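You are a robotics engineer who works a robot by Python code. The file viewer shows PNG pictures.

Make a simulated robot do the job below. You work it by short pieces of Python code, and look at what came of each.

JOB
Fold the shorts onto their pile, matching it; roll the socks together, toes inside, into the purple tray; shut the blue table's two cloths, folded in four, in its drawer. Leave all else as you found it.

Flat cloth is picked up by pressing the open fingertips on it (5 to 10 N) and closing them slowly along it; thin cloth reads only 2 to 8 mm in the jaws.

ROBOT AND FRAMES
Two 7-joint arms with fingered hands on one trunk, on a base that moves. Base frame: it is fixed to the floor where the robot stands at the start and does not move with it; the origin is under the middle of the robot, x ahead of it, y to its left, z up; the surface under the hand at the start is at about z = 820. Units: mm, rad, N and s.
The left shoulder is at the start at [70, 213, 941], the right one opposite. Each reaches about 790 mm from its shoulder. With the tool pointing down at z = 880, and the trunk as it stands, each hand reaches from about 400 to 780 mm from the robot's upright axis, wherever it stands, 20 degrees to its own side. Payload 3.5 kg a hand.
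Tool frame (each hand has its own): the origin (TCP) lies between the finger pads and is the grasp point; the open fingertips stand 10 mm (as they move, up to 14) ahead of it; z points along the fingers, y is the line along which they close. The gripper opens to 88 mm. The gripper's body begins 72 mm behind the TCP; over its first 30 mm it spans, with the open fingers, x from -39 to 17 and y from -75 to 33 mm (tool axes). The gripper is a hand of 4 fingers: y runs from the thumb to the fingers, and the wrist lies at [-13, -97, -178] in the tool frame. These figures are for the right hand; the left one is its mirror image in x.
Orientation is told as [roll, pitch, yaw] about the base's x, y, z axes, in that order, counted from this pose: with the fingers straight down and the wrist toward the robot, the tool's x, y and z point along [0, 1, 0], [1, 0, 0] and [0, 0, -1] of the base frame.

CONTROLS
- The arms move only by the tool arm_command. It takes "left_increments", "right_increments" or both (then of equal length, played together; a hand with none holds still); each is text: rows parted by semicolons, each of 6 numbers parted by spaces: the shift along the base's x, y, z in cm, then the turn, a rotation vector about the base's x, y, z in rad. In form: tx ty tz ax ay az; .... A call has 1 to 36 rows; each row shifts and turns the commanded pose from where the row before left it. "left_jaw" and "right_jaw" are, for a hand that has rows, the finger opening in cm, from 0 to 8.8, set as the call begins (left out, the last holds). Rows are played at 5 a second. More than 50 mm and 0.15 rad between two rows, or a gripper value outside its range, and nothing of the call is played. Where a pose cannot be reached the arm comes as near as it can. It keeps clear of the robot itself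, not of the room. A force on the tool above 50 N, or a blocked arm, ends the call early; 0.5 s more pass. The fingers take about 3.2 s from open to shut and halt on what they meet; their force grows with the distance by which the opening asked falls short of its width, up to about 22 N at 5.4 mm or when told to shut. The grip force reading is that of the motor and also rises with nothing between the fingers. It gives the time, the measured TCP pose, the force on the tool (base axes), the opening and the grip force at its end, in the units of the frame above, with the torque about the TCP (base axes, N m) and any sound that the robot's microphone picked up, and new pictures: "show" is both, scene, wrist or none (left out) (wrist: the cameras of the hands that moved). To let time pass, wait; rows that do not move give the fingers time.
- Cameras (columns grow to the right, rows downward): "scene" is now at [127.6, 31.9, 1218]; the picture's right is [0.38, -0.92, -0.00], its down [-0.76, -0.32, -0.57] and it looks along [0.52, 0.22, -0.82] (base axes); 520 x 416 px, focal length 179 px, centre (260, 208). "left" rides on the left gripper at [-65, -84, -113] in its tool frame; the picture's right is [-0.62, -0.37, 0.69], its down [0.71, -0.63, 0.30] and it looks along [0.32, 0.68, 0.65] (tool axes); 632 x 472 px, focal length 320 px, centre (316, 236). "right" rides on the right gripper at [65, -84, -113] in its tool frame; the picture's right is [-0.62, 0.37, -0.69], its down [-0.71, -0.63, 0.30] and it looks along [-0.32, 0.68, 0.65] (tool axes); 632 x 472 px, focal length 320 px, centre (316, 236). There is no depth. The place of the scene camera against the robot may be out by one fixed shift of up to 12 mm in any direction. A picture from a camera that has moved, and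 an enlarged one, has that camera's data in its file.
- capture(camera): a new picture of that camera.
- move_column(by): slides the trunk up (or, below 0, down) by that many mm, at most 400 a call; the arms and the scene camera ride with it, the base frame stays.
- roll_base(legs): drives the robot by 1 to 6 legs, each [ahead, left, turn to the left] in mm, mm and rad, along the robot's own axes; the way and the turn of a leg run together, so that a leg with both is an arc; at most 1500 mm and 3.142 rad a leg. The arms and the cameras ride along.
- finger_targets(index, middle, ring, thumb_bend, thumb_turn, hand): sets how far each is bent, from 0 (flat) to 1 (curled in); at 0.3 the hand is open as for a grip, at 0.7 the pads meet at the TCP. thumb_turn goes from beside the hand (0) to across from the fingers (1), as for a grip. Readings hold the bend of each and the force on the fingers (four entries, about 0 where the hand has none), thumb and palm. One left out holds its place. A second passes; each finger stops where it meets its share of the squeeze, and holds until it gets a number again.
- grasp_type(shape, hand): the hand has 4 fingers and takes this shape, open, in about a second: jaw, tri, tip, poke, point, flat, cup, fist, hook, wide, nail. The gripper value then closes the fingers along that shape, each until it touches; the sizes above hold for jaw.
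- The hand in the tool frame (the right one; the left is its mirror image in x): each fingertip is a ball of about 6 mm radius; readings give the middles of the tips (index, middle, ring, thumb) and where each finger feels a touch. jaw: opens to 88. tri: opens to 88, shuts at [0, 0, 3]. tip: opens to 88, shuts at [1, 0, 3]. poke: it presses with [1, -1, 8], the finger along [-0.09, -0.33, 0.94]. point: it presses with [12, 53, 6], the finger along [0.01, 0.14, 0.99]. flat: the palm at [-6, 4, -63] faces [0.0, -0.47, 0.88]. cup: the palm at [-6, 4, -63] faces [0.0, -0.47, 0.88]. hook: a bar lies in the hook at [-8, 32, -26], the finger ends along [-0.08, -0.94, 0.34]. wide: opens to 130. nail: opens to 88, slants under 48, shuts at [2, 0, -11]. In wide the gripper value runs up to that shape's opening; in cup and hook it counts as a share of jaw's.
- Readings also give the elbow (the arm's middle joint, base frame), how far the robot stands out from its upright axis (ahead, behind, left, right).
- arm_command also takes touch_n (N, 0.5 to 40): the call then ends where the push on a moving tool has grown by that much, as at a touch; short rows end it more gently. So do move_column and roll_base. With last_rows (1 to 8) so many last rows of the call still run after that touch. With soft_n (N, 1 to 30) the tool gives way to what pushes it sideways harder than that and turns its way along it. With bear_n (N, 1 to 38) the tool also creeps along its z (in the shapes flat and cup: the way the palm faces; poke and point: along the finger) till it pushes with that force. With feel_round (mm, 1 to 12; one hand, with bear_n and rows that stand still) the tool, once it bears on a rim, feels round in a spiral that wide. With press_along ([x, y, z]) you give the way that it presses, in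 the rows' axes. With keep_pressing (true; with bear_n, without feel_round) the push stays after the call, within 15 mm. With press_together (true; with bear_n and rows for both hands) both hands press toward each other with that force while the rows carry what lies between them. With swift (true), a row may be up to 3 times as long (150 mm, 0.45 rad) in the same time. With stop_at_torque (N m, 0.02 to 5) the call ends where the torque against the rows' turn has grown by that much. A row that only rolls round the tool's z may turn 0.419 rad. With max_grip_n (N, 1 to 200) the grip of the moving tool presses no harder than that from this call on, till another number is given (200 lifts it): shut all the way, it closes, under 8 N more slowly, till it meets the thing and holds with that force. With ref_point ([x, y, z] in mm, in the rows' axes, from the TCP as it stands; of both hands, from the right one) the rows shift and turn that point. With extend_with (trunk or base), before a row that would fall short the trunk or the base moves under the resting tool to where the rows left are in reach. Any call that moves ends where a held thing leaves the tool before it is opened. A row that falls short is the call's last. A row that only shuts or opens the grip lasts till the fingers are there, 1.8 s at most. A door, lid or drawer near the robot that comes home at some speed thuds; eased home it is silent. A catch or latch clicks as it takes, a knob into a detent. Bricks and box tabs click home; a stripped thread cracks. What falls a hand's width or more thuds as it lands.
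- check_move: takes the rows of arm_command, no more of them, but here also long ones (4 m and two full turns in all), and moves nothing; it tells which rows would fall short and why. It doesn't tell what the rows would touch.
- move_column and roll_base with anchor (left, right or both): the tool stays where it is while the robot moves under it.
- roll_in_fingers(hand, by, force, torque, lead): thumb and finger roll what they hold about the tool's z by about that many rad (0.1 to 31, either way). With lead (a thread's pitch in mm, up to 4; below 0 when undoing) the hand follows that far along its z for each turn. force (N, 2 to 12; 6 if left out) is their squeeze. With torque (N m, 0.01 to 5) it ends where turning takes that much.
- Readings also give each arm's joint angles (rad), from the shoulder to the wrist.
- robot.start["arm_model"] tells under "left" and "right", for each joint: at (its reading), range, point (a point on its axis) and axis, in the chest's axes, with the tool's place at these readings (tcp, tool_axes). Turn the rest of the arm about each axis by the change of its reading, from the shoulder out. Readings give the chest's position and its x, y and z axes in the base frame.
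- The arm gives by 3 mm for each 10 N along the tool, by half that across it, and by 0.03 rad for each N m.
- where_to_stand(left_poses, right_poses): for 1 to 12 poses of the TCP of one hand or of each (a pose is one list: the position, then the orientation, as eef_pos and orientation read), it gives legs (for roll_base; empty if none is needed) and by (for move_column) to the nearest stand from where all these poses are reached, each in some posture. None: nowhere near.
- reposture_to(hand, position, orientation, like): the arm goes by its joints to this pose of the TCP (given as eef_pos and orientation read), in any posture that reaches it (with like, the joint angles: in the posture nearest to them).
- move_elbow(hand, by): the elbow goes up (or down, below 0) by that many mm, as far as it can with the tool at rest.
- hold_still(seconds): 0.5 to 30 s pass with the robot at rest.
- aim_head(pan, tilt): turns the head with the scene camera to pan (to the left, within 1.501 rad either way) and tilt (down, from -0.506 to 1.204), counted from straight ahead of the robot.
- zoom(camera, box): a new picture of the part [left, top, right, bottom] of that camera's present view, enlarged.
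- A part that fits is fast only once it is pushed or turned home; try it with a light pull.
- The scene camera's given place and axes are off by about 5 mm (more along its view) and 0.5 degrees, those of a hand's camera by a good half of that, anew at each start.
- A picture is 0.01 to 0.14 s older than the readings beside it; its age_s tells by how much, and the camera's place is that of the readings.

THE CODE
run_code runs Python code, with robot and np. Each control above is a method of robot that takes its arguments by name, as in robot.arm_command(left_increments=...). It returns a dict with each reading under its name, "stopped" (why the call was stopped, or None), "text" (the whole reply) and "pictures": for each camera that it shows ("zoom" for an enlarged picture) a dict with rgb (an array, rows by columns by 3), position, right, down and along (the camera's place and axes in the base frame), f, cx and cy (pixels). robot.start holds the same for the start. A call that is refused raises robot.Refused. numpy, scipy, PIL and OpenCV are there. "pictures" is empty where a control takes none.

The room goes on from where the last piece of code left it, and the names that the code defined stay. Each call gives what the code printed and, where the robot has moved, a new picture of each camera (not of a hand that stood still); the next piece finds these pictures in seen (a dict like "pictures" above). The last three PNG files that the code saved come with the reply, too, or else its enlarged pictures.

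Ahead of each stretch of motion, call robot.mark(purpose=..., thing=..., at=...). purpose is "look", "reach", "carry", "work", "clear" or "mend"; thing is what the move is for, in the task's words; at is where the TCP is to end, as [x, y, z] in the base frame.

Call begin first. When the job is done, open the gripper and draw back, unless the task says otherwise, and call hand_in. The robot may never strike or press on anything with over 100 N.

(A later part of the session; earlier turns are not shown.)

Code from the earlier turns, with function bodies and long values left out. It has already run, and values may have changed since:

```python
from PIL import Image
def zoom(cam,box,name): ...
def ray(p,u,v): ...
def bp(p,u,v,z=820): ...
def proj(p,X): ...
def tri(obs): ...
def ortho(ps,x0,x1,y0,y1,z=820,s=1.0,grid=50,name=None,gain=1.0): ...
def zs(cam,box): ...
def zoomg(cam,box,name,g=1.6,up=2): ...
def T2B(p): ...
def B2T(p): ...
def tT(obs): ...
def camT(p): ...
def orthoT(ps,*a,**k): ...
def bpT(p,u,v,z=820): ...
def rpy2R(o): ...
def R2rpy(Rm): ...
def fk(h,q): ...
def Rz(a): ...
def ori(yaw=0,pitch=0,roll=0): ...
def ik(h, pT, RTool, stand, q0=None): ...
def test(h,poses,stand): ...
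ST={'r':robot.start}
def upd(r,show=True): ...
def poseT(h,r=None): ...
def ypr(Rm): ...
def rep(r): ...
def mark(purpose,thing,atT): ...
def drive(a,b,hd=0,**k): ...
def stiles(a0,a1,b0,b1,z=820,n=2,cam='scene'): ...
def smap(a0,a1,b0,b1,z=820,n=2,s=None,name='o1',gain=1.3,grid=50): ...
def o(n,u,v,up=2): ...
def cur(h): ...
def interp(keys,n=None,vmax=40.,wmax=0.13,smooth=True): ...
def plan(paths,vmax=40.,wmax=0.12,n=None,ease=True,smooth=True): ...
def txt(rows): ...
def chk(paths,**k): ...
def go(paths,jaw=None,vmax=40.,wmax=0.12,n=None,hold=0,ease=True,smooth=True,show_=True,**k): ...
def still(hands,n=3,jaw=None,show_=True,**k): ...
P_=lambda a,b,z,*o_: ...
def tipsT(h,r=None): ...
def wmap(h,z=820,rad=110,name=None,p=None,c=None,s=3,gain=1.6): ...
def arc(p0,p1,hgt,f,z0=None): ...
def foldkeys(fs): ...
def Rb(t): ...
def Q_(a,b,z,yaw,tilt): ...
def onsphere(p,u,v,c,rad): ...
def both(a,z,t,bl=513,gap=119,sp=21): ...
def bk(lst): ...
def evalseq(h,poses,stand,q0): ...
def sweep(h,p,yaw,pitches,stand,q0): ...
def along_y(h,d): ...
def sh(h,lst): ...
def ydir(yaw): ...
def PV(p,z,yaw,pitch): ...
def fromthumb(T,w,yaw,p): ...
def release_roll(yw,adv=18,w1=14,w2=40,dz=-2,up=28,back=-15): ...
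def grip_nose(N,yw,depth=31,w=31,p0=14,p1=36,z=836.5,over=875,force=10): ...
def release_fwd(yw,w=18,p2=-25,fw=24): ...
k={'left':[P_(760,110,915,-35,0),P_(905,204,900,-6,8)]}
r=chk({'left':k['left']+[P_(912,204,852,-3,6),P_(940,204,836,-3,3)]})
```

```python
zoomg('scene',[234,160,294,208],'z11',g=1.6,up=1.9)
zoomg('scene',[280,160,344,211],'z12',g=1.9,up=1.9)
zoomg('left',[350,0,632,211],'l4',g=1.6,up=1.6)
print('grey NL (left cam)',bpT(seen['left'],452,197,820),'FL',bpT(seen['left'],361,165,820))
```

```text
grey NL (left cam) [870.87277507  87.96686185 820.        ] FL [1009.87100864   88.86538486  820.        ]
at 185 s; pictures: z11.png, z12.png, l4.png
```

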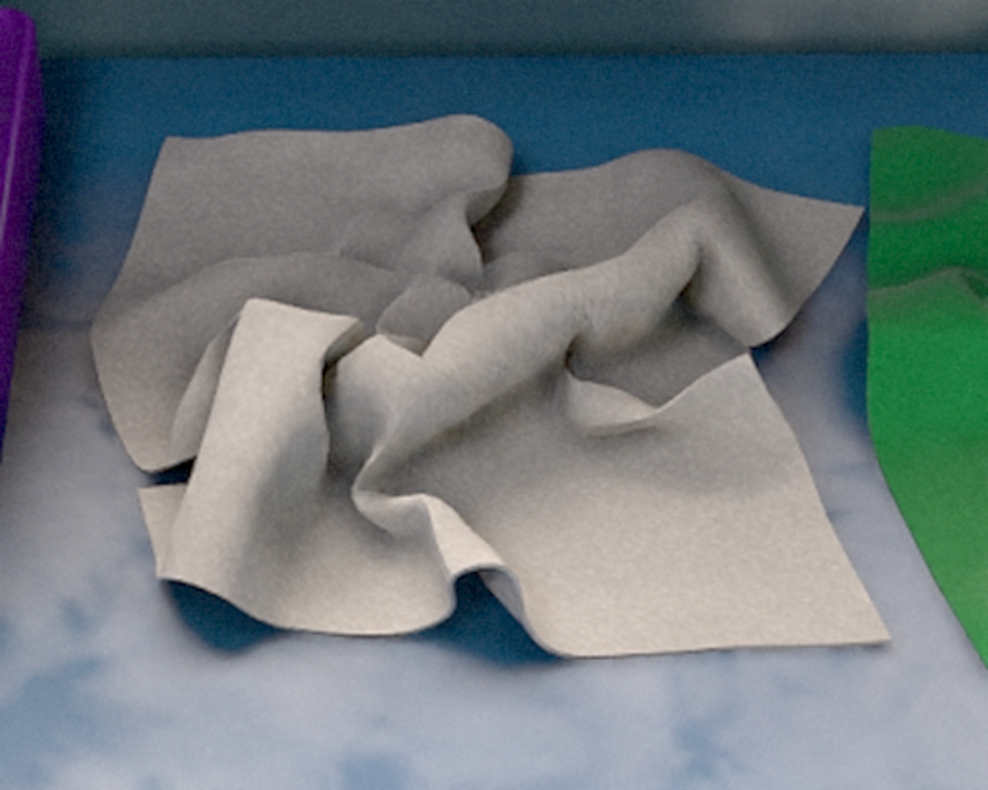

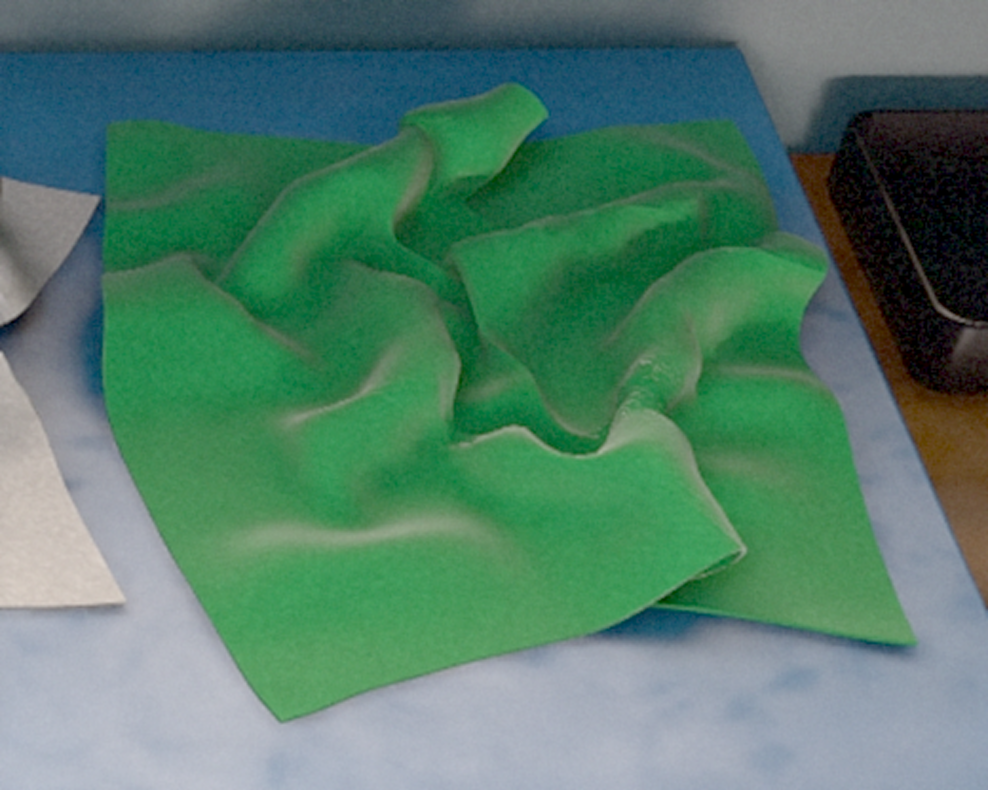

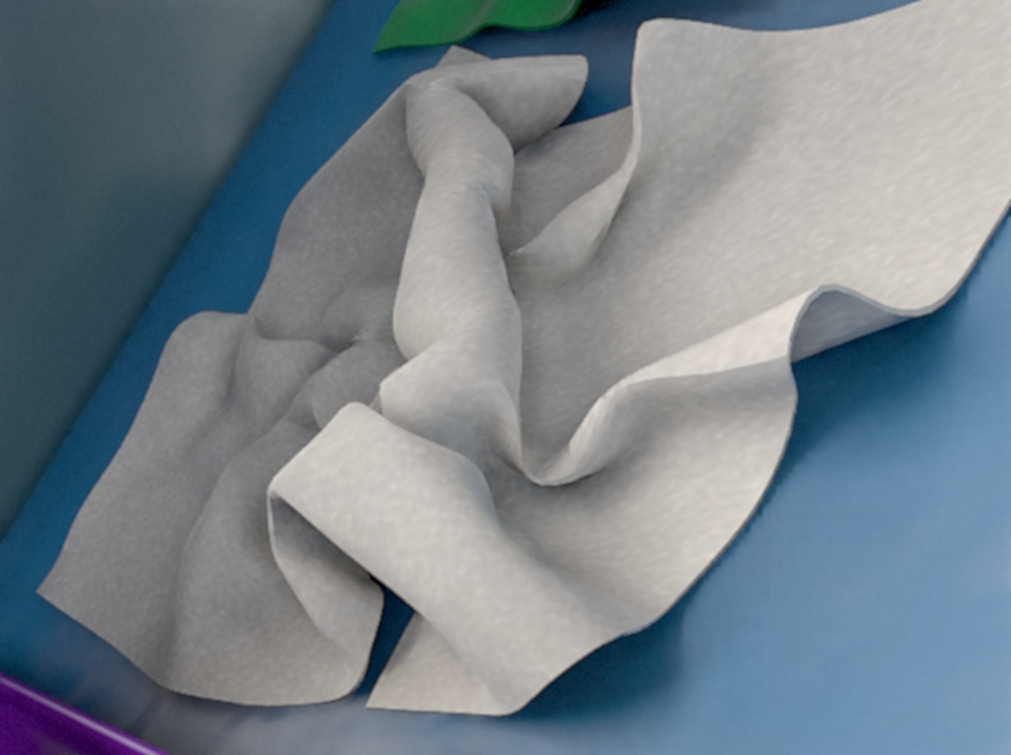

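```python
k={'left':[P_(770,20,900,-14,4),P_(792,-126,858,-12,0)],'right':[P_(750,-290,895,26,4),P_(818,-281,860,20,0)]}
r=chk(k)
mark('reach','green cloth',(792,-126,828))
if 'every row' in r['text']:
    go(k,jaw={'left':22,'right':22},vmax=22)
    Image.fromarray(np.hstack([wmap('left',rad=60,z=819,s=4.4),wmap('right',rad=60,z=823,s=4.4)])).save('w.png')
    zoomg('scene',[182,150,242,198],'z11',g=1.7,up=1.8)
```

```text
9 rows: every row is in reach
left fingertips at the last pose, as now bent (base frame): [[840.0, -23.0, 853.0], [841.0, -8.0, 853.0], [843.0, 5.0, 857.0], [763.0, -12.0, 855.0]]
right fingertips at the last pose, as now bent (base frame): [[868.0, -150.0, 856.0], [875.0, -163.0, 857.0], [882.0, -174.0, 860.0], [828.0, -176.0, 858.0]]
t 189.9 stopped: None
  left [ 792.6 -126.   857.9] [-12.1  -0.1   0. ] F [ 0.3 -0.   0. ] w 22.9 g 0.1 ff [0.0, 0.0, 0.0, 0.0, 0.1, 0.1] q [ 1.91 -0.39  1.12  0.75  1.02 -0.09 -0.52]
  right [ 817.6 -280.6  860.3] [20.2  0.1  0.2] F [-0.  -0.1 -0.6] w 23.1 g 0.1 ff [0.1, 0.1, 0.1, 0.0, 0.0, 0.0] q [ 2.18  0.72  0.68  1.39  0.53 -0.29 -1.09]
  base [189.  16.] 0.002 chest z 1029.1
  > left joints allow a turn about the tool's z of: [1.222, 0.0]
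  > right joints allow a turn about the tool's z of: [1.571, -1.047]
at 190 s; pictures: scene, right, left, w.png, z11.png
```

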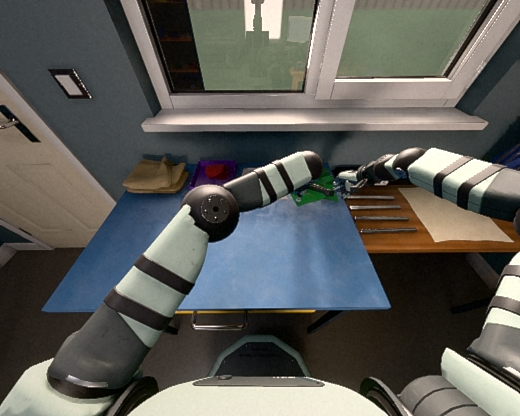

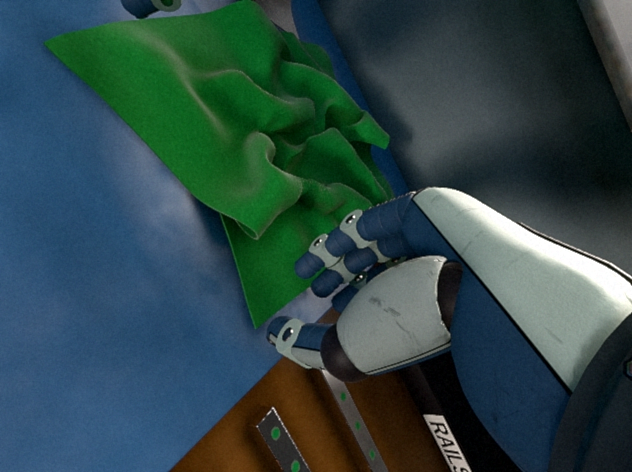

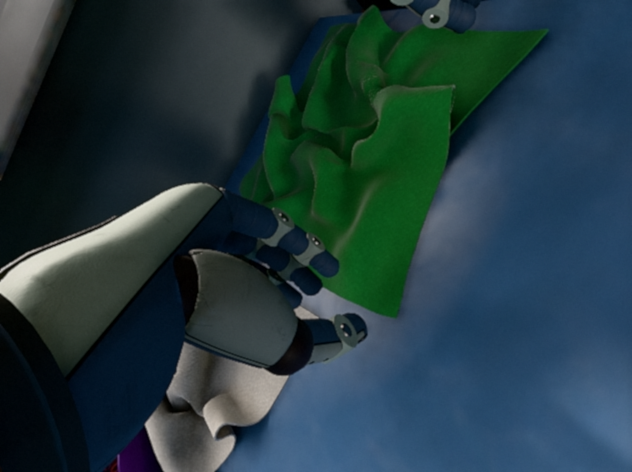

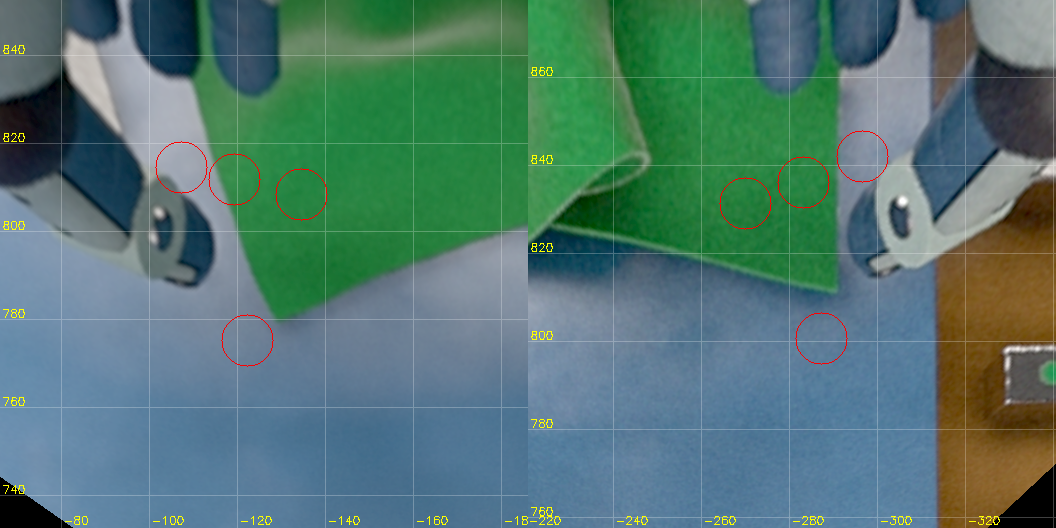

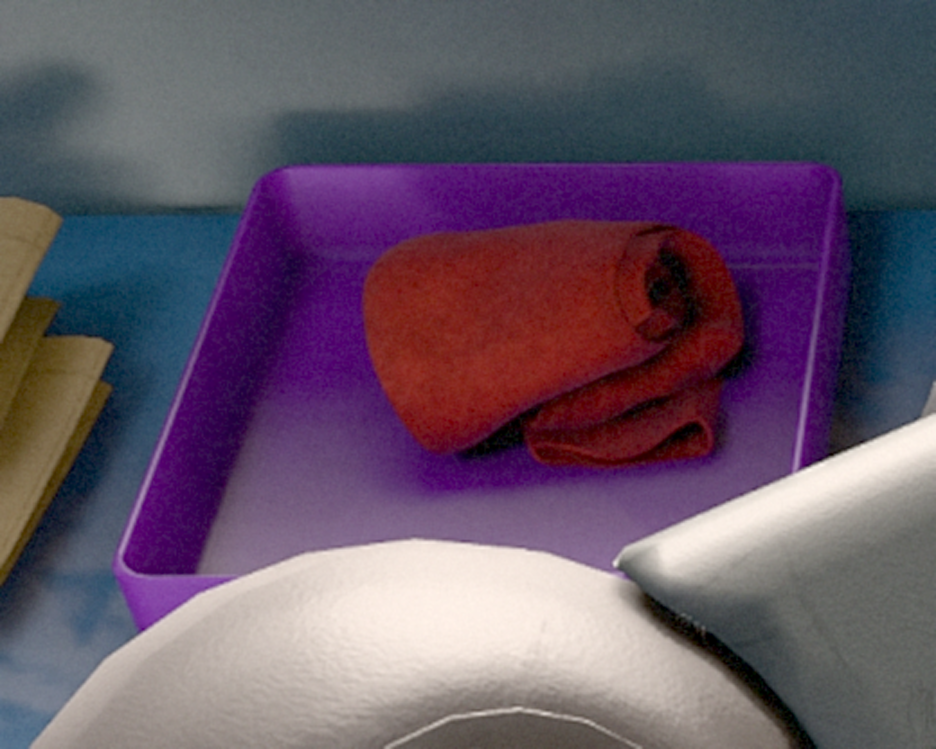

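```python
go({'left':[P_(793.5,-133.5,832,-25,0)],'right':[P_(824,-283,836,23,0)]},vmax=14,show_=False)
still(['left','right'],n=5,bear_n=6)
still(['left','right'],n=7,bear_n=6,jaw={'left':0,'right':0},max_grip_n=14)
zoomg('left',[270,240,420,360],'l4',g=1.8,up=1.3)
zoomg('right',[220,230,370,350],'r2',g=1.8,up=1.3)
```

```text
t 192.3 stopped: None
  left [ 793.5 -133.7  827.4] [-24.9   0.2   0. ] F [-0.3  0.1  7. ] w 21.8 g 0.0 ff [0.0, 0.1, 0.1, 0.1, 0.0, 0.1] q [ 1.85 -0.32  1.08  0.82  0.84 -0.1  -0.68]
  right [ 825.  -283.   832.8] [22.6  0.4  0. ] F [ 0.1 -0.6  5.5] w 24.1 g 0.1 ff [0.1, 0.0, 0.1, 0.1, 0.0, 0.0] q [ 2.1   0.71  0.67  1.32  0.45 -0.31 -1.14]
  base [189.  16.] 0.002 chest z 1029.4
  > left joints allow a turn about the tool's z of: [0.873, -0.175]
  > right joints allow a turn about the tool's z of: [1.745, -0.873]
t 195.7 stopped: None
  left [ 793.2 -133.6  827.1] [-24.9  -0.1   0. ] F [-0.6  0.4  5.4] w 0.0 g 14.5 ff [0.0, 0.0, 0.1, 0.1, 0.1, 0.0] q [ 1.85 -0.33  1.08  0.82  0.84 -0.11 -0.68]
  right [ 824.8 -283.5  832.7] [22.6  0.1 -0.2] F [ 0.6 -1.1  5.9] w 0.0 g 14.0 ff [0.0, 0.1, 0.1, 0.0, 0.1, 0.0] q [ 2.1   0.71  0.67  1.32  0.46 -0.31 -1.14]
  base [189.  16.] 0.002 chest z 1029.4
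  > left joints allow a turn about the tool's z of: [0.873, -0.175]
  > right joints allow a turn about the tool's z of: [1.745, -0.873]
at 196 s; pictures: scene, right, left, l4.png, r2.png
```

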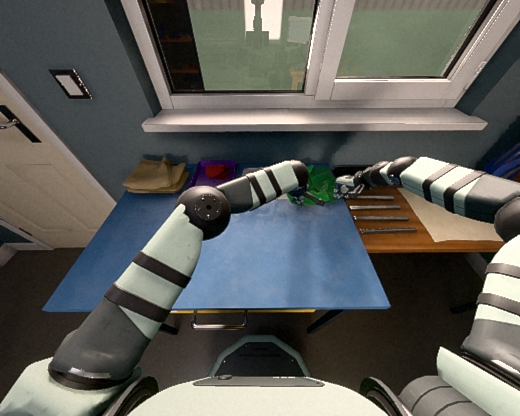

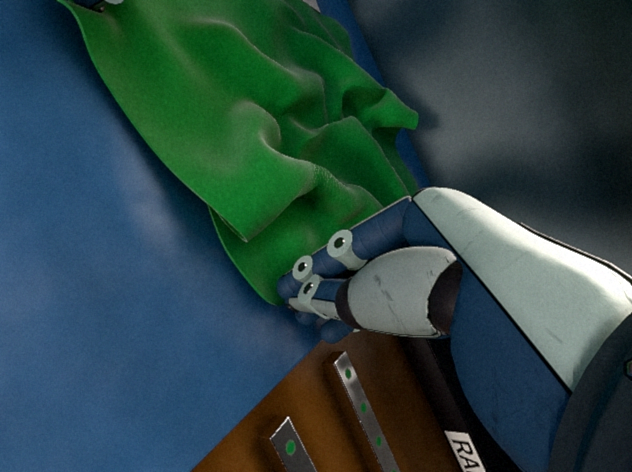

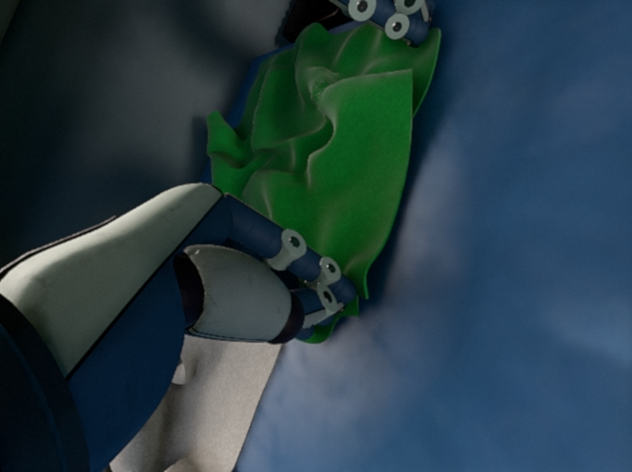

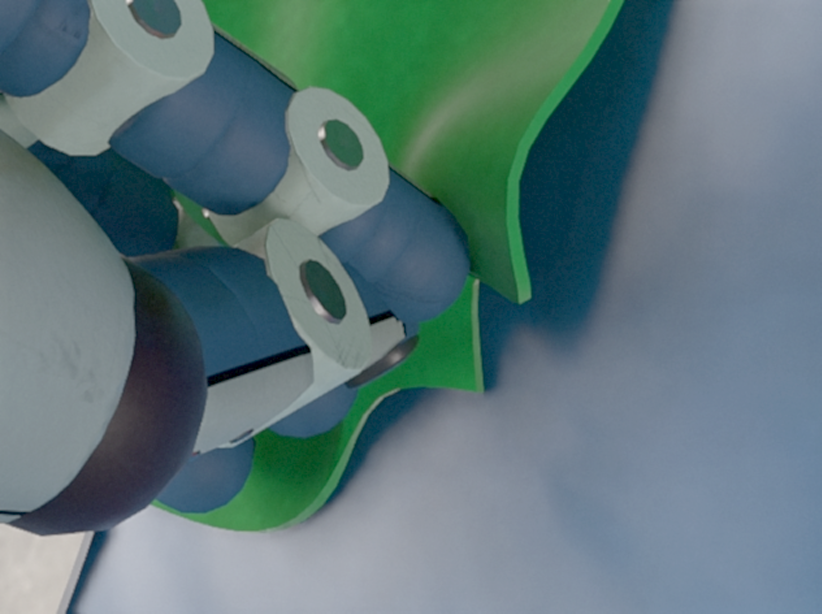

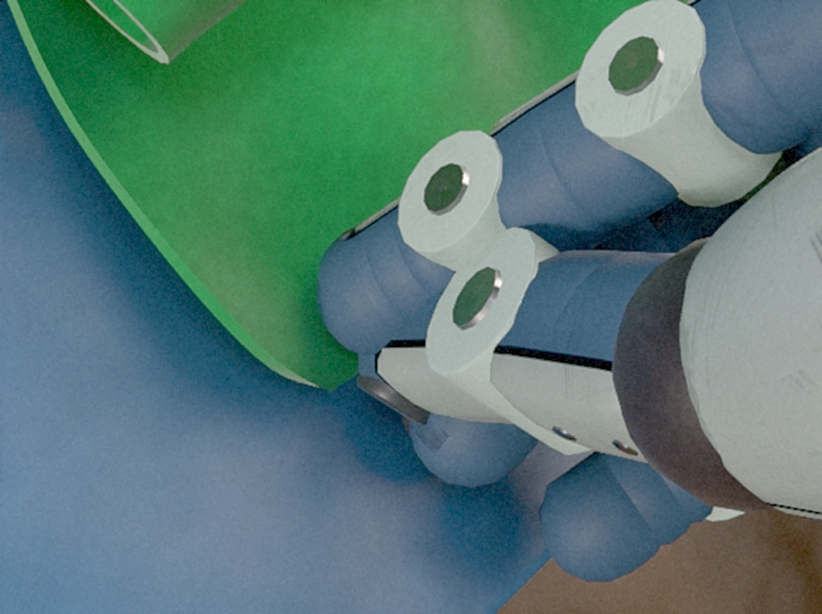

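```python
mark('mend','green cloth',(800,-140,828))
go({'left':[P_(797,-136,848,-25,0)],'right':[P_(830,-276,852,25,0)]},n=6,ease=False,jaw={'left':34,'right':34})
Image.fromarray(np.hstack([wmap('left',rad=60,z=820,s=4.4),wmap('right',rad=60,z=824,s=4.4)])).save('w.png')
```

```text
t 197.7 stopped: None
  left [ 797.1 -136.1  844.6] [-24.9  -0.3   0.1] F [-0.1 -0.2  0.1] w 33.8 g 0.0 ff [0.1, 0.0, 0.0, 0.0, 0.0, 0.1] q [ 1.88 -0.35  1.08  0.77  0.86 -0.16 -0.69]
  right [ 829.7 -276.1  848.6] [25.2 -0.1  0.2] F [-0.1 -0.3 -0.4] w 32.5 g 0.0 ff [0.1, 0.1, 0.0, 0.0, 0.0, 0.0] q [ 2.12  0.68  0.67  1.29  0.47 -0.38 -1.16]
  base [189.  16.] 0.002 chest z 1029.3
  > left joints allow a turn about the tool's z of: [0.873, -0.175]
  > right joints allow a turn about the tool's z of: [1.571, -0.873]
at 198 s; pictures: scene, right, left, w.png
```

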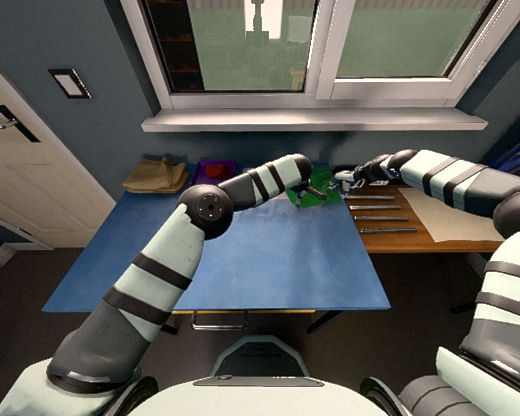

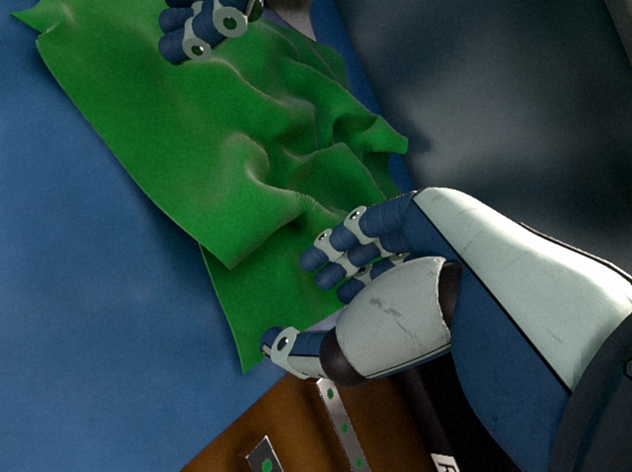

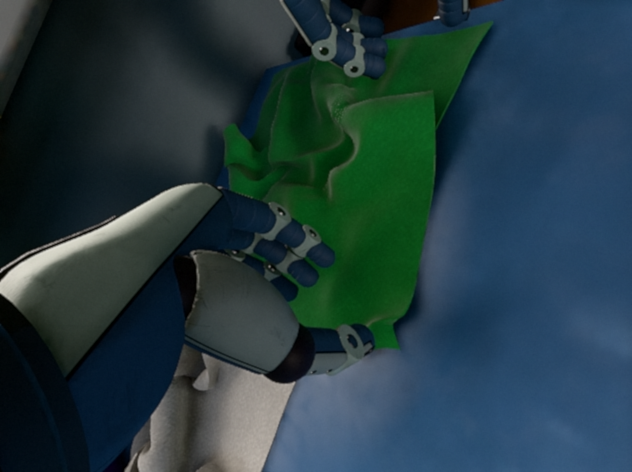

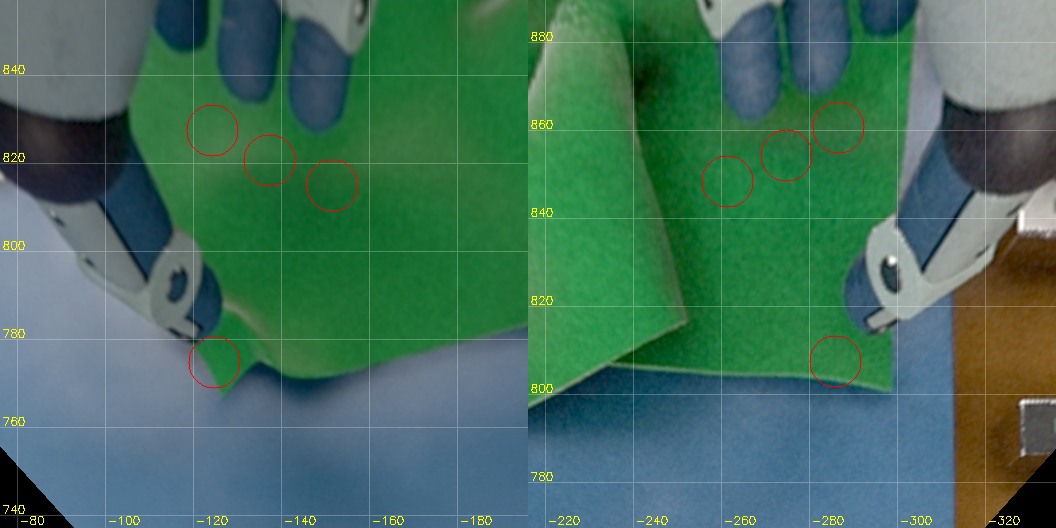

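```python
go({'left':[P_(800,-139,832,-26,2)],'right':[P_(834,-278,836,25,2)]},vmax=14,show_=False)
still(['left','right'],n=5,bear_n=8)
print(tipsT('left').round(1),tipsT('right').round(1))
still(['left','right'],n=8,bear_n=8,jaw={'left':0,'right':0},max_grip_n=14)
zoomg('left',[270,240,420,360],'l4',g=1.8,up=1.3)
zoomg('right',[220,230,370,350],'r2',g=1.8,up=1.3)
```

```text
t 200.0 stopped: None
  left [ 798.2 -138.8  828.4] [-26.4   2.5  -0.3] F [-0.8 -0.7  9.7] w 33.4 g 0.1 ff [0.1, 0.0, 0.0, 0.0, 0.1, 0.1] q [ 1.84 -0.31  1.07  0.84  0.79 -0.08 -0.68]
  right [ 834.2 -276.9  834. ] [25.2  2.  -0.2] F [-1.   0.   8.3] w 33.4 g 0.2 ff [0.0, 0.1, 0.0, 0.0, 0.0, 0.0] q [ 2.07  0.69  0.67  1.28  0.4  -0.34 -1.17]
  base [189.  16.] 0.002 chest z 1029.4
  > left joints allow a turn about the tool's z of: [0.873, -0.175]
  > right joints allow a turn about the tool's z of: [1.745, -0.873]
[[ 815.7 -155.   825.6]
 [ 821.7 -140.7  826. ]
 [ 828.9 -127.9  829.5]
 [ 776.9 -129.3  824.6]] [[ 853.1 -262.2  830.3]
 [ 858.9 -275.6  830.9]
 [ 865.2 -287.6  835.2]
 [ 812.2 -286.7  829.9]]
t 203.3 stopped: None
  left [ 798.3 -138.4  828. ] [-26.4   2.7  -0.2] F [-0.5 -0.   7.8] w 0.0 g 13.9 ff [0.1, 0.0, 0.1, 0.1, 0.0, 0.1] q [ 1.85 -0.31  1.07  0.85  0.78 -0.07 -0.68]
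  right [ 834.6 -277.4  833.6] [25.   2.2 -0.3] F [-1.6 -1.4  8.3] w 0.0 g 14.0 ff [0.0, 0.0, 0.1, 0.1, 0.0, 0.0] q [ 2.07  0.69  0.67  1.29  0.4  -0.33 -1.17]
  base [189.  16.] 0.002 chest z 1029.4
  > left joints allow a turn about the tool's z of: [0.873, -0.175]
  > right joints allow a turn about the tool's z of: [1.745, -0.873]
at 203 s; pictures: scene, right, left, l4.png, r2.png
```

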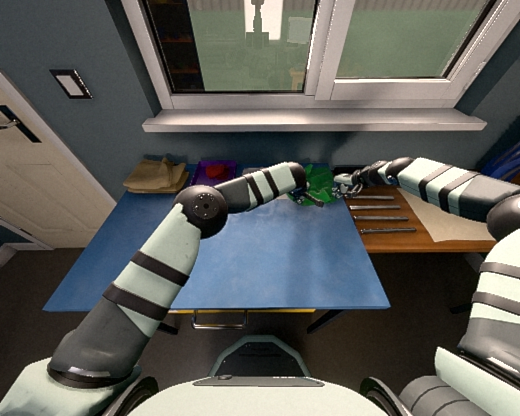

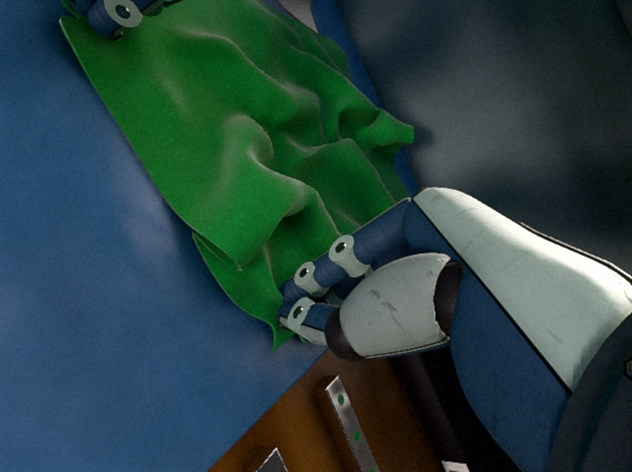

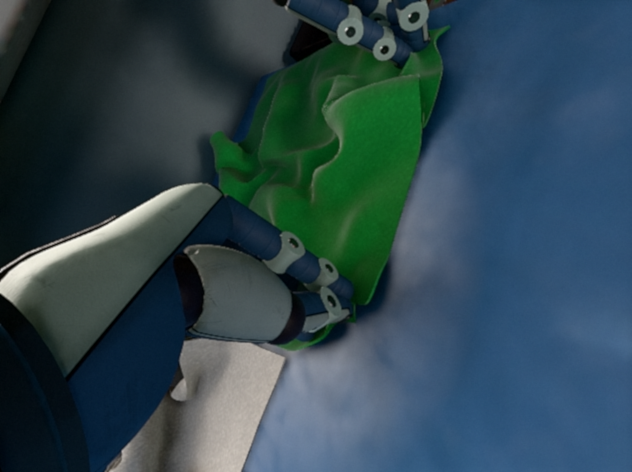

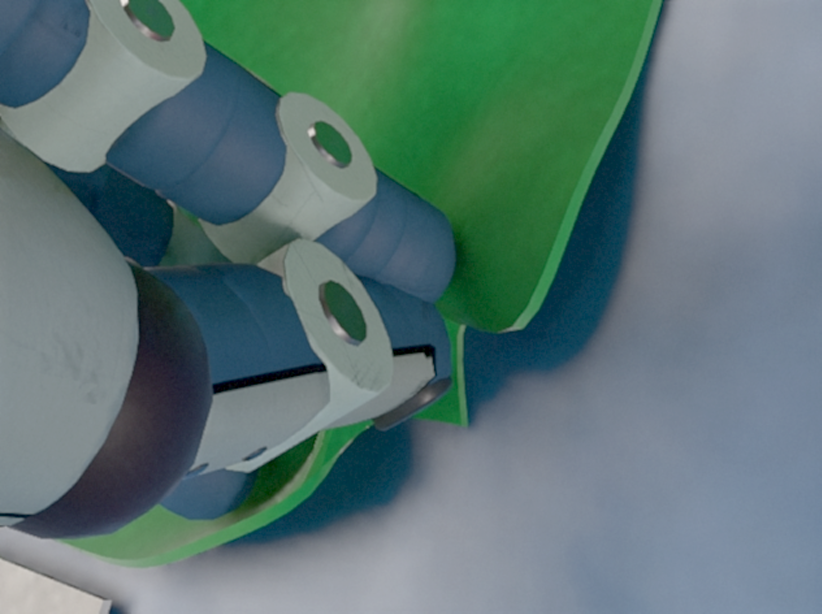

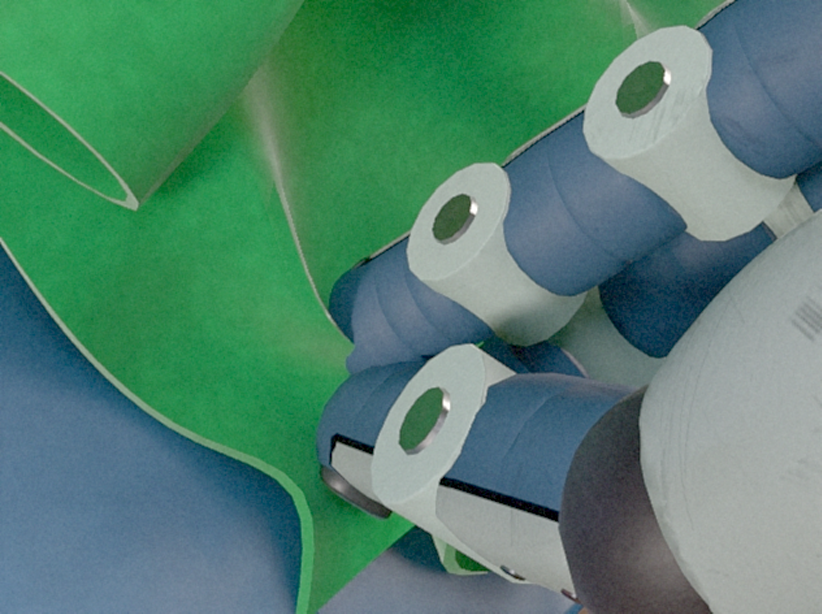

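```python
mark('work','green cloth',(650,-60,1080))
go({'left':[P_(792,-134,862,-26,2)],'right':[P_(826,-278,868,25,2)]},vmax=12)
zoomg('left',[240,200,440,380],'l4',g=1.8,up=1.3)
zoomg('right',[190,200,390,380],'r2',g=1.8,up=1.3)
```

```text
t 204.4 stopped: None
  left [ 793.2 -134.1  857.4] [-25.8   1.7   0.2] F [ 0.2 -0.2  0. ] w 0.0 g 8.5 ff [0.0, 0.0, 0.1, 0.1, 0.1, 0.1] q [ 1.93 -0.29  1.1   0.9   0.84 -0.11 -0.66]
  right [ 825.2 -278.8  861.9] [25.2  1.7 -0.1] F [-0.7 -0.2 -0.4] w 0.0 g 14.1 ff [0.0, 0.0, 0.0, 0.0, 0.0, 0.1] q [ 2.17  0.71  0.65  1.34  0.46 -0.35 -1.16]
  base [189.  16.] 0.002 chest z 1029.2
  > left joints allow a turn about the tool's z of: [1.047, -0.175]
  > right joints allow a turn about the tool's z of: [1.745, -1.047]
at 205 s; pictures: scene, right, left, l4.png, r2.png
```

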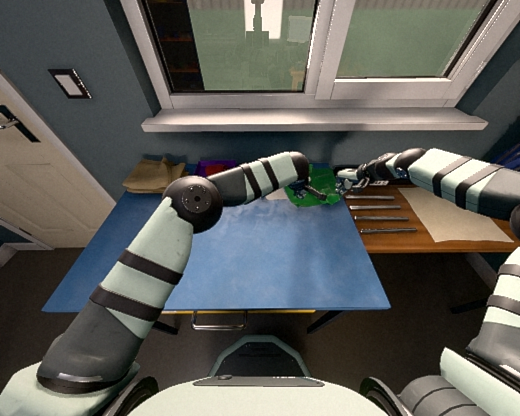

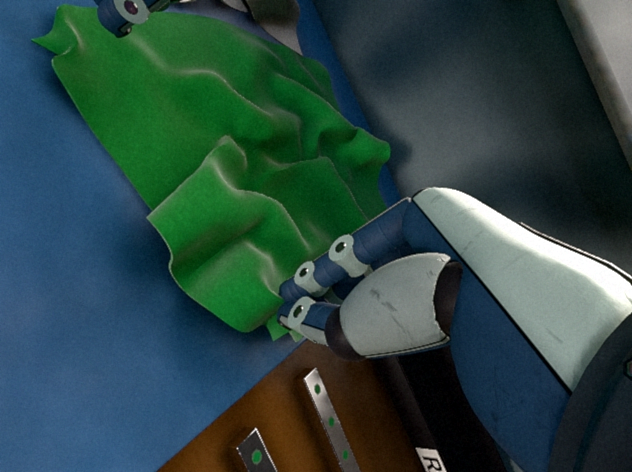

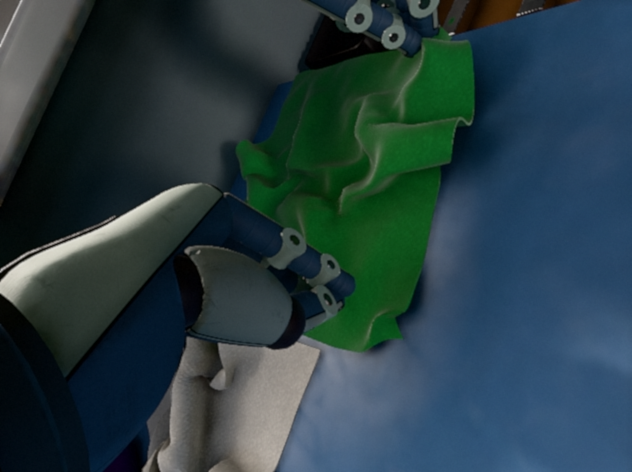

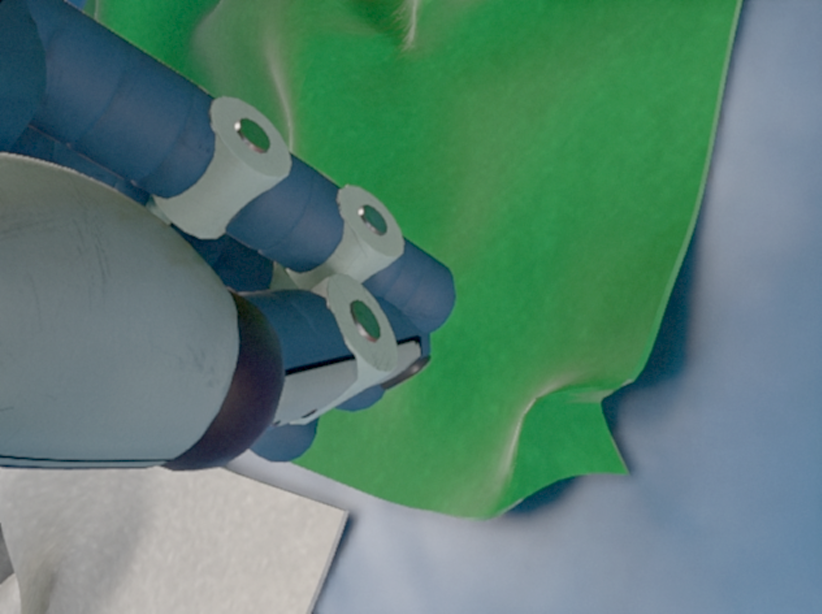

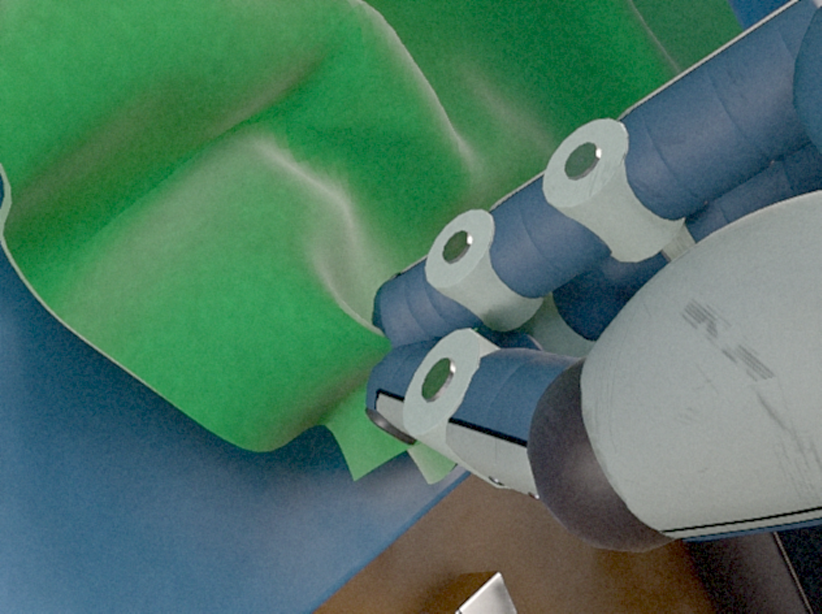

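```python
mark('mend','green cloth',(795,-135,828))
go({'left':[P_(795,-136,846,-27,0.7)]},n=8,ease=False,jaw={'left':44})
im=wmap('left',rad=70,z=821,s=5); Image.fromarray(im).save('w.png')
print(ST['r']['left_fingertips'],ST['r']['left_moment'])
```

```text
t 207.2 stopped: None
  left [ 795.1 -135.9  846.3] [-27.    0.6  -0.3] F [ 0.3 -0.2  0.1] w 44.9 g 0.0 ff [0.1, 0.1, 0.0, 0.1, 0.0, 0.0] q [ 1.9  -0.31  1.08  0.85  0.82 -0.14 -0.68]
  right [ 825.2 -278.4  862.1] [25.2  1.7 -0.1] F [-0.2 -0.2 -0.1] w 0.0 g 14.0 ff [0.0, 0.0, 0.0, 0.0, 0.1, 0.0] q [ 2.17  0.71  0.66  1.35  0.46 -0.35 -1.15]
  base [189.  16.] 0.002 chest z 1029.2
  > left joints allow a turn about the tool's z of: [0.873, -0.175]
[[-4.9, 27.1, 2.9], [9.6, 27.6, 3.0], [23.0, 27.7, -0.2], [0.6, -29.5, 3.5]] [0.03, 0.01, 0.01]
at 207 s; pictures: scene, left, w.png
```

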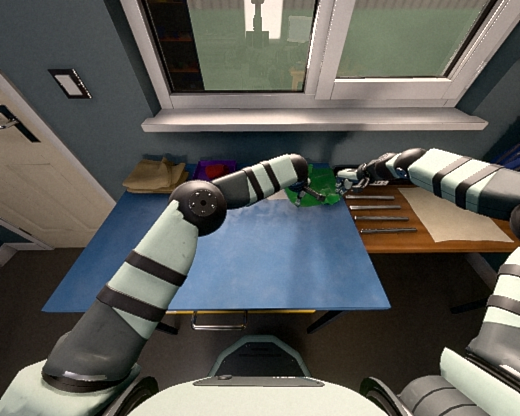

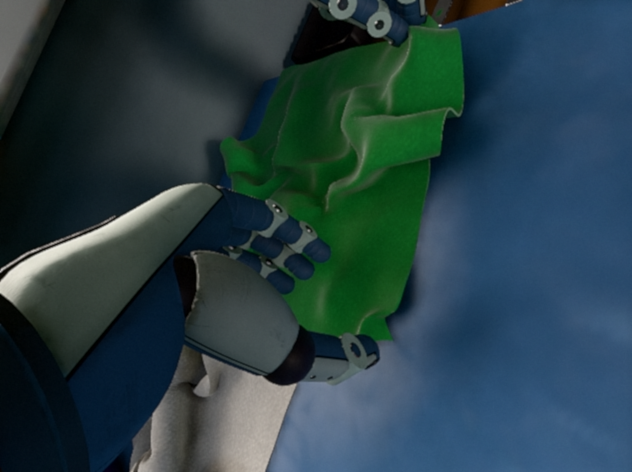

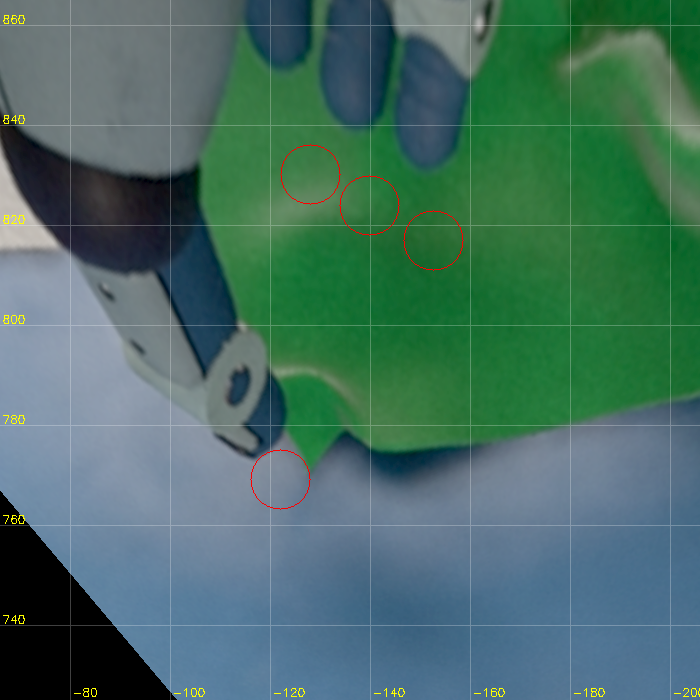

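```python
M0={'left':np.array(ST['r']['left_moment']),'right':np.array(ST['r']['right_moment'])}
def cop(h):
    r=ST['r']; F=B2T(r[h+'_wrist_force']); M=B2T(np.array(r[h+'_moment'])-M0[h]); p,Rm=poseT(h)
    Ft=Rm.T@F; Mt=Rm.T@M*1000; zc=9.
    # M = r x F with r=(x,y,zc)
    y=(Mt[0]+zc*Ft[1])/Ft[2]; x=(zc*Ft[0]-Mt[1])/Ft[2]
    return round(x,1),round(y,1)
go({'left':[P_(806,-141,831,-26,0.3)]},vmax=14,show_=False)
still(['left'],n=5,bear_n=8)
print(cop('left'),tipsT('left').round(1),ST['r']['left_moment'])
```

```text
t 209.7 stopped: None
  left [ 806.5 -141.3  826.6] [-25.9   0.3   0.2] F [-0.1  0.   8.4] w 43.9 g 0.1 ff [0.1, 0.0, 0.0, 0.0, 0.0, 0.0] q [ 1.82 -0.4   1.    0.67  0.8  -0.21 -0.71]
  right [ 825.  -277.9  862.4] [25.2  1.7 -0.1] F [-0.4 -0.4 -0.4] w 0.0 g 13.9 ff [0.1, 0.0, 0.1, 0.1, 0.0, 0.0] q [ 2.17  0.71  0.66  1.34  0.46 -0.36 -1.15]
  base [189.  16.] 0.002 chest z 1029.5
  > left joints allow a turn about the tool's z of: [0.698, 0.0]
(np.float64(2.4), np.float64(-19.5)) [[ 828.5 -157.4  824. ]
 [ 835.5 -144.7  823.8]
 [ 841.5 -132.7  827. ]
 [ 780.3 -128.4  824.7]] [0.1, 0.16, 0.01]
at 210 s; pictures: scene, left
```

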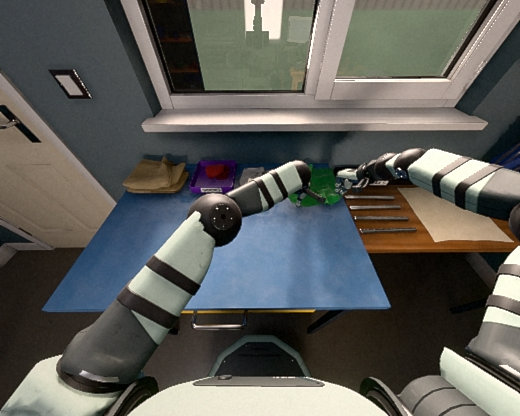

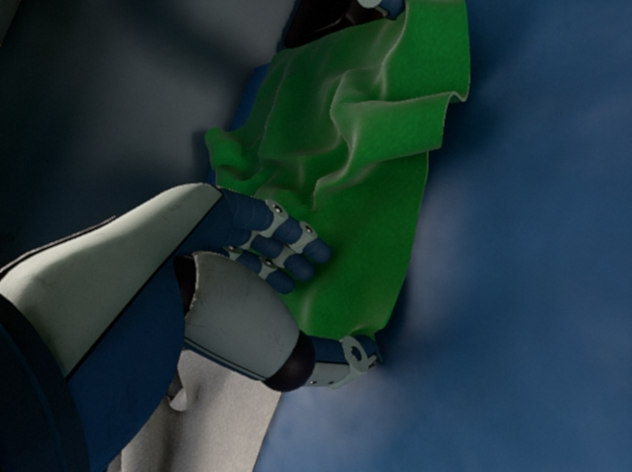

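```python
def tip_by(h,deg):
    p,Rm=poseT(h); y=Rm[:,1].copy(); y[2]=0; y/=np.linalg.norm(y); ax=np.cross(y,[0,0,1])
    rv=T2B(ax*np.radians(deg)); return np.r_[0,0,0,rv]
rows=np.array([tip_by('left',-0.8),np.zeros(6),np.zeros(6)])
upd(robot.arm_command(left_increments=txt(rows),bear_n=9),False)
print(cop('left'),ypr(poseT('left')[1]))
still(['left'],n=10,bear_n=9,jaw={'left':0},max_grip_n=14)
print(cop('left'),ST['r']['left_fingertips'])
zoomg('left',[270,240,420,360],'l4',g=1.8,up=1.3)
```

```text
(np.float64(0.4), np.float64(-19.0)) [-25.8  -0.3  -0. ]
t 215.0 stopped: None
  left [ 805.4 -140.4  827.3] [-25.8  -0.1   0. ] F [-0.4 -1.2 10.1] w 0.0 g 14.0 ff [0.1, 0.1, 0.0, 0.1, 0.0, 0.1] q [ 1.82 -0.4   1.    0.66  0.8  -0.22 -0.71]
  right [ 824.6 -278.3  862.9] [25.1  1.8 -0.1] F [-0.4 -0.   0.2] w 0.0 g 14.0 ff [0.0, 0.1, 0.0, 0.1, 0.1, 0.1] q [ 2.17  0.71  0.66  1.34  0.46 -0.36 -1.15]
  base [189.  16.] 0.002 chest z 1029.4
  > left joints allow a turn about the tool's z of: [0.698, 0.0]
(np.float64(2.1), np.float64(-6.7)) [[-5.2, 2.4, 2.1], [10.2, 2.7, 4.0], [23.0, -2.0, -0.1], [1.7, -9.7, 2.2]]
at 215 s; pictures: scene, left, l4.png
```

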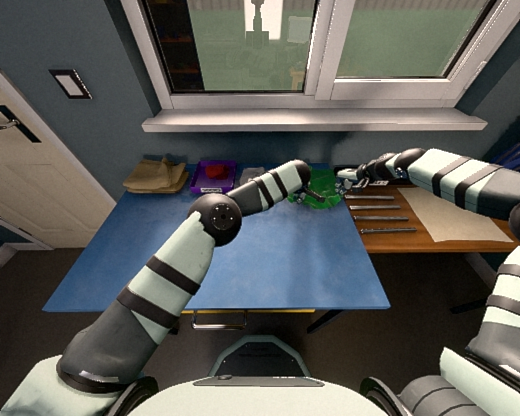

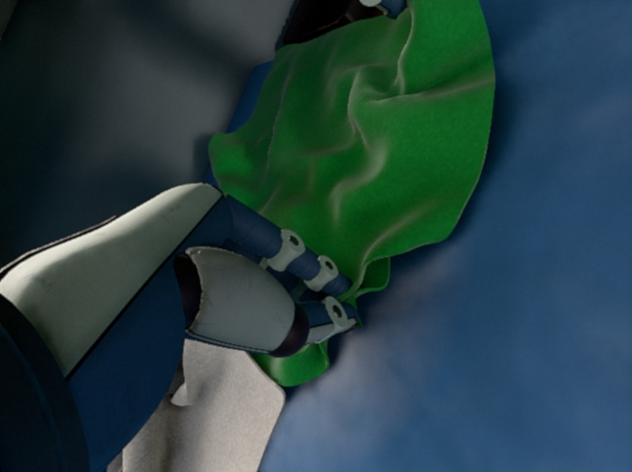

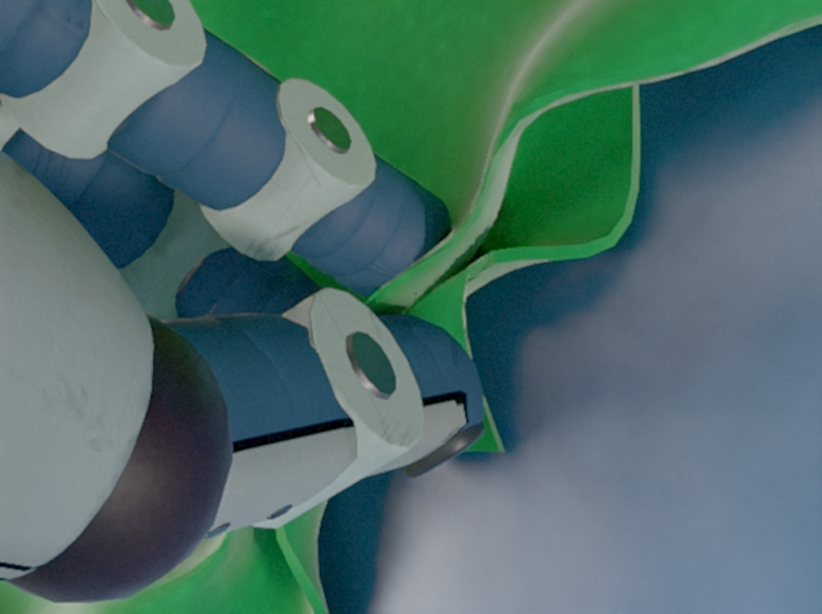

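```python
k={'left':[Q_(790,-132,870,-26,0),Q_(730,-95,960,-26,12),Q_(670,15,1085,-26,28)],'right':[Q_(800,-278,885,25,2),Q_(732,-255,963,26,12),Q_(670,-160,1089,26,28)]}
r=chk(k,vmax=25)
mark('work','green cloth',(670,15,1085))
if 'every row' in r['text']:
    go(k,vmax=25)
    zoomg('scene',[215,110,375,270],'z11',g=1.6,up=1.8)
```

```text
16 rows: every row is in reach
left fingertips at the last pose, as now bent (base frame): [[663.0, 102.0, 1077.0], [668.0, 116.0, 1080.0], [666.0, 130.0, 1084.0], [655.0, 112.0, 1073.0]]
right fingertips at the last pose, as now bent (base frame): [[685.0, -61.0, 1084.0], [692.0, -74.0, 1086.0], [697.0, -86.0, 1092.0], [682.0, -70.0, 1082.0]]
t 220.7 stopped: None
  left [ 670.1   15.4 1080.1] [-29.3  24.7  13.3] F [0.  0.  0.2] w 0.0 g 14.3 ff [0.0, 0.0, 0.0, 0.0, 0.0, 0.0] q [ 2.5   0.38  1.45  2.04  1.21  0.22 -0.34]
  right [ 671.1 -160.1 1088.7] [ 28.7  25.1 -12.8] F [-0.6 -0.4 -0.6] w 0.0 g 14.3 ff [0.0, 0.0, 0.0, 0.0, 0.1, 0.0] q [ 2.7   0.98  1.2   2.2   1.03  0.08 -0.77]
  base [189.  16.] 0.002 chest z 1029.4
  > left joints allow a turn about the tool's z of: [2.618, -1.222]
  > right joints allow a turn about the tool's z of: [2.618, -3.142]
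at 221 s; pictures: scene, right, left, z11.png
```

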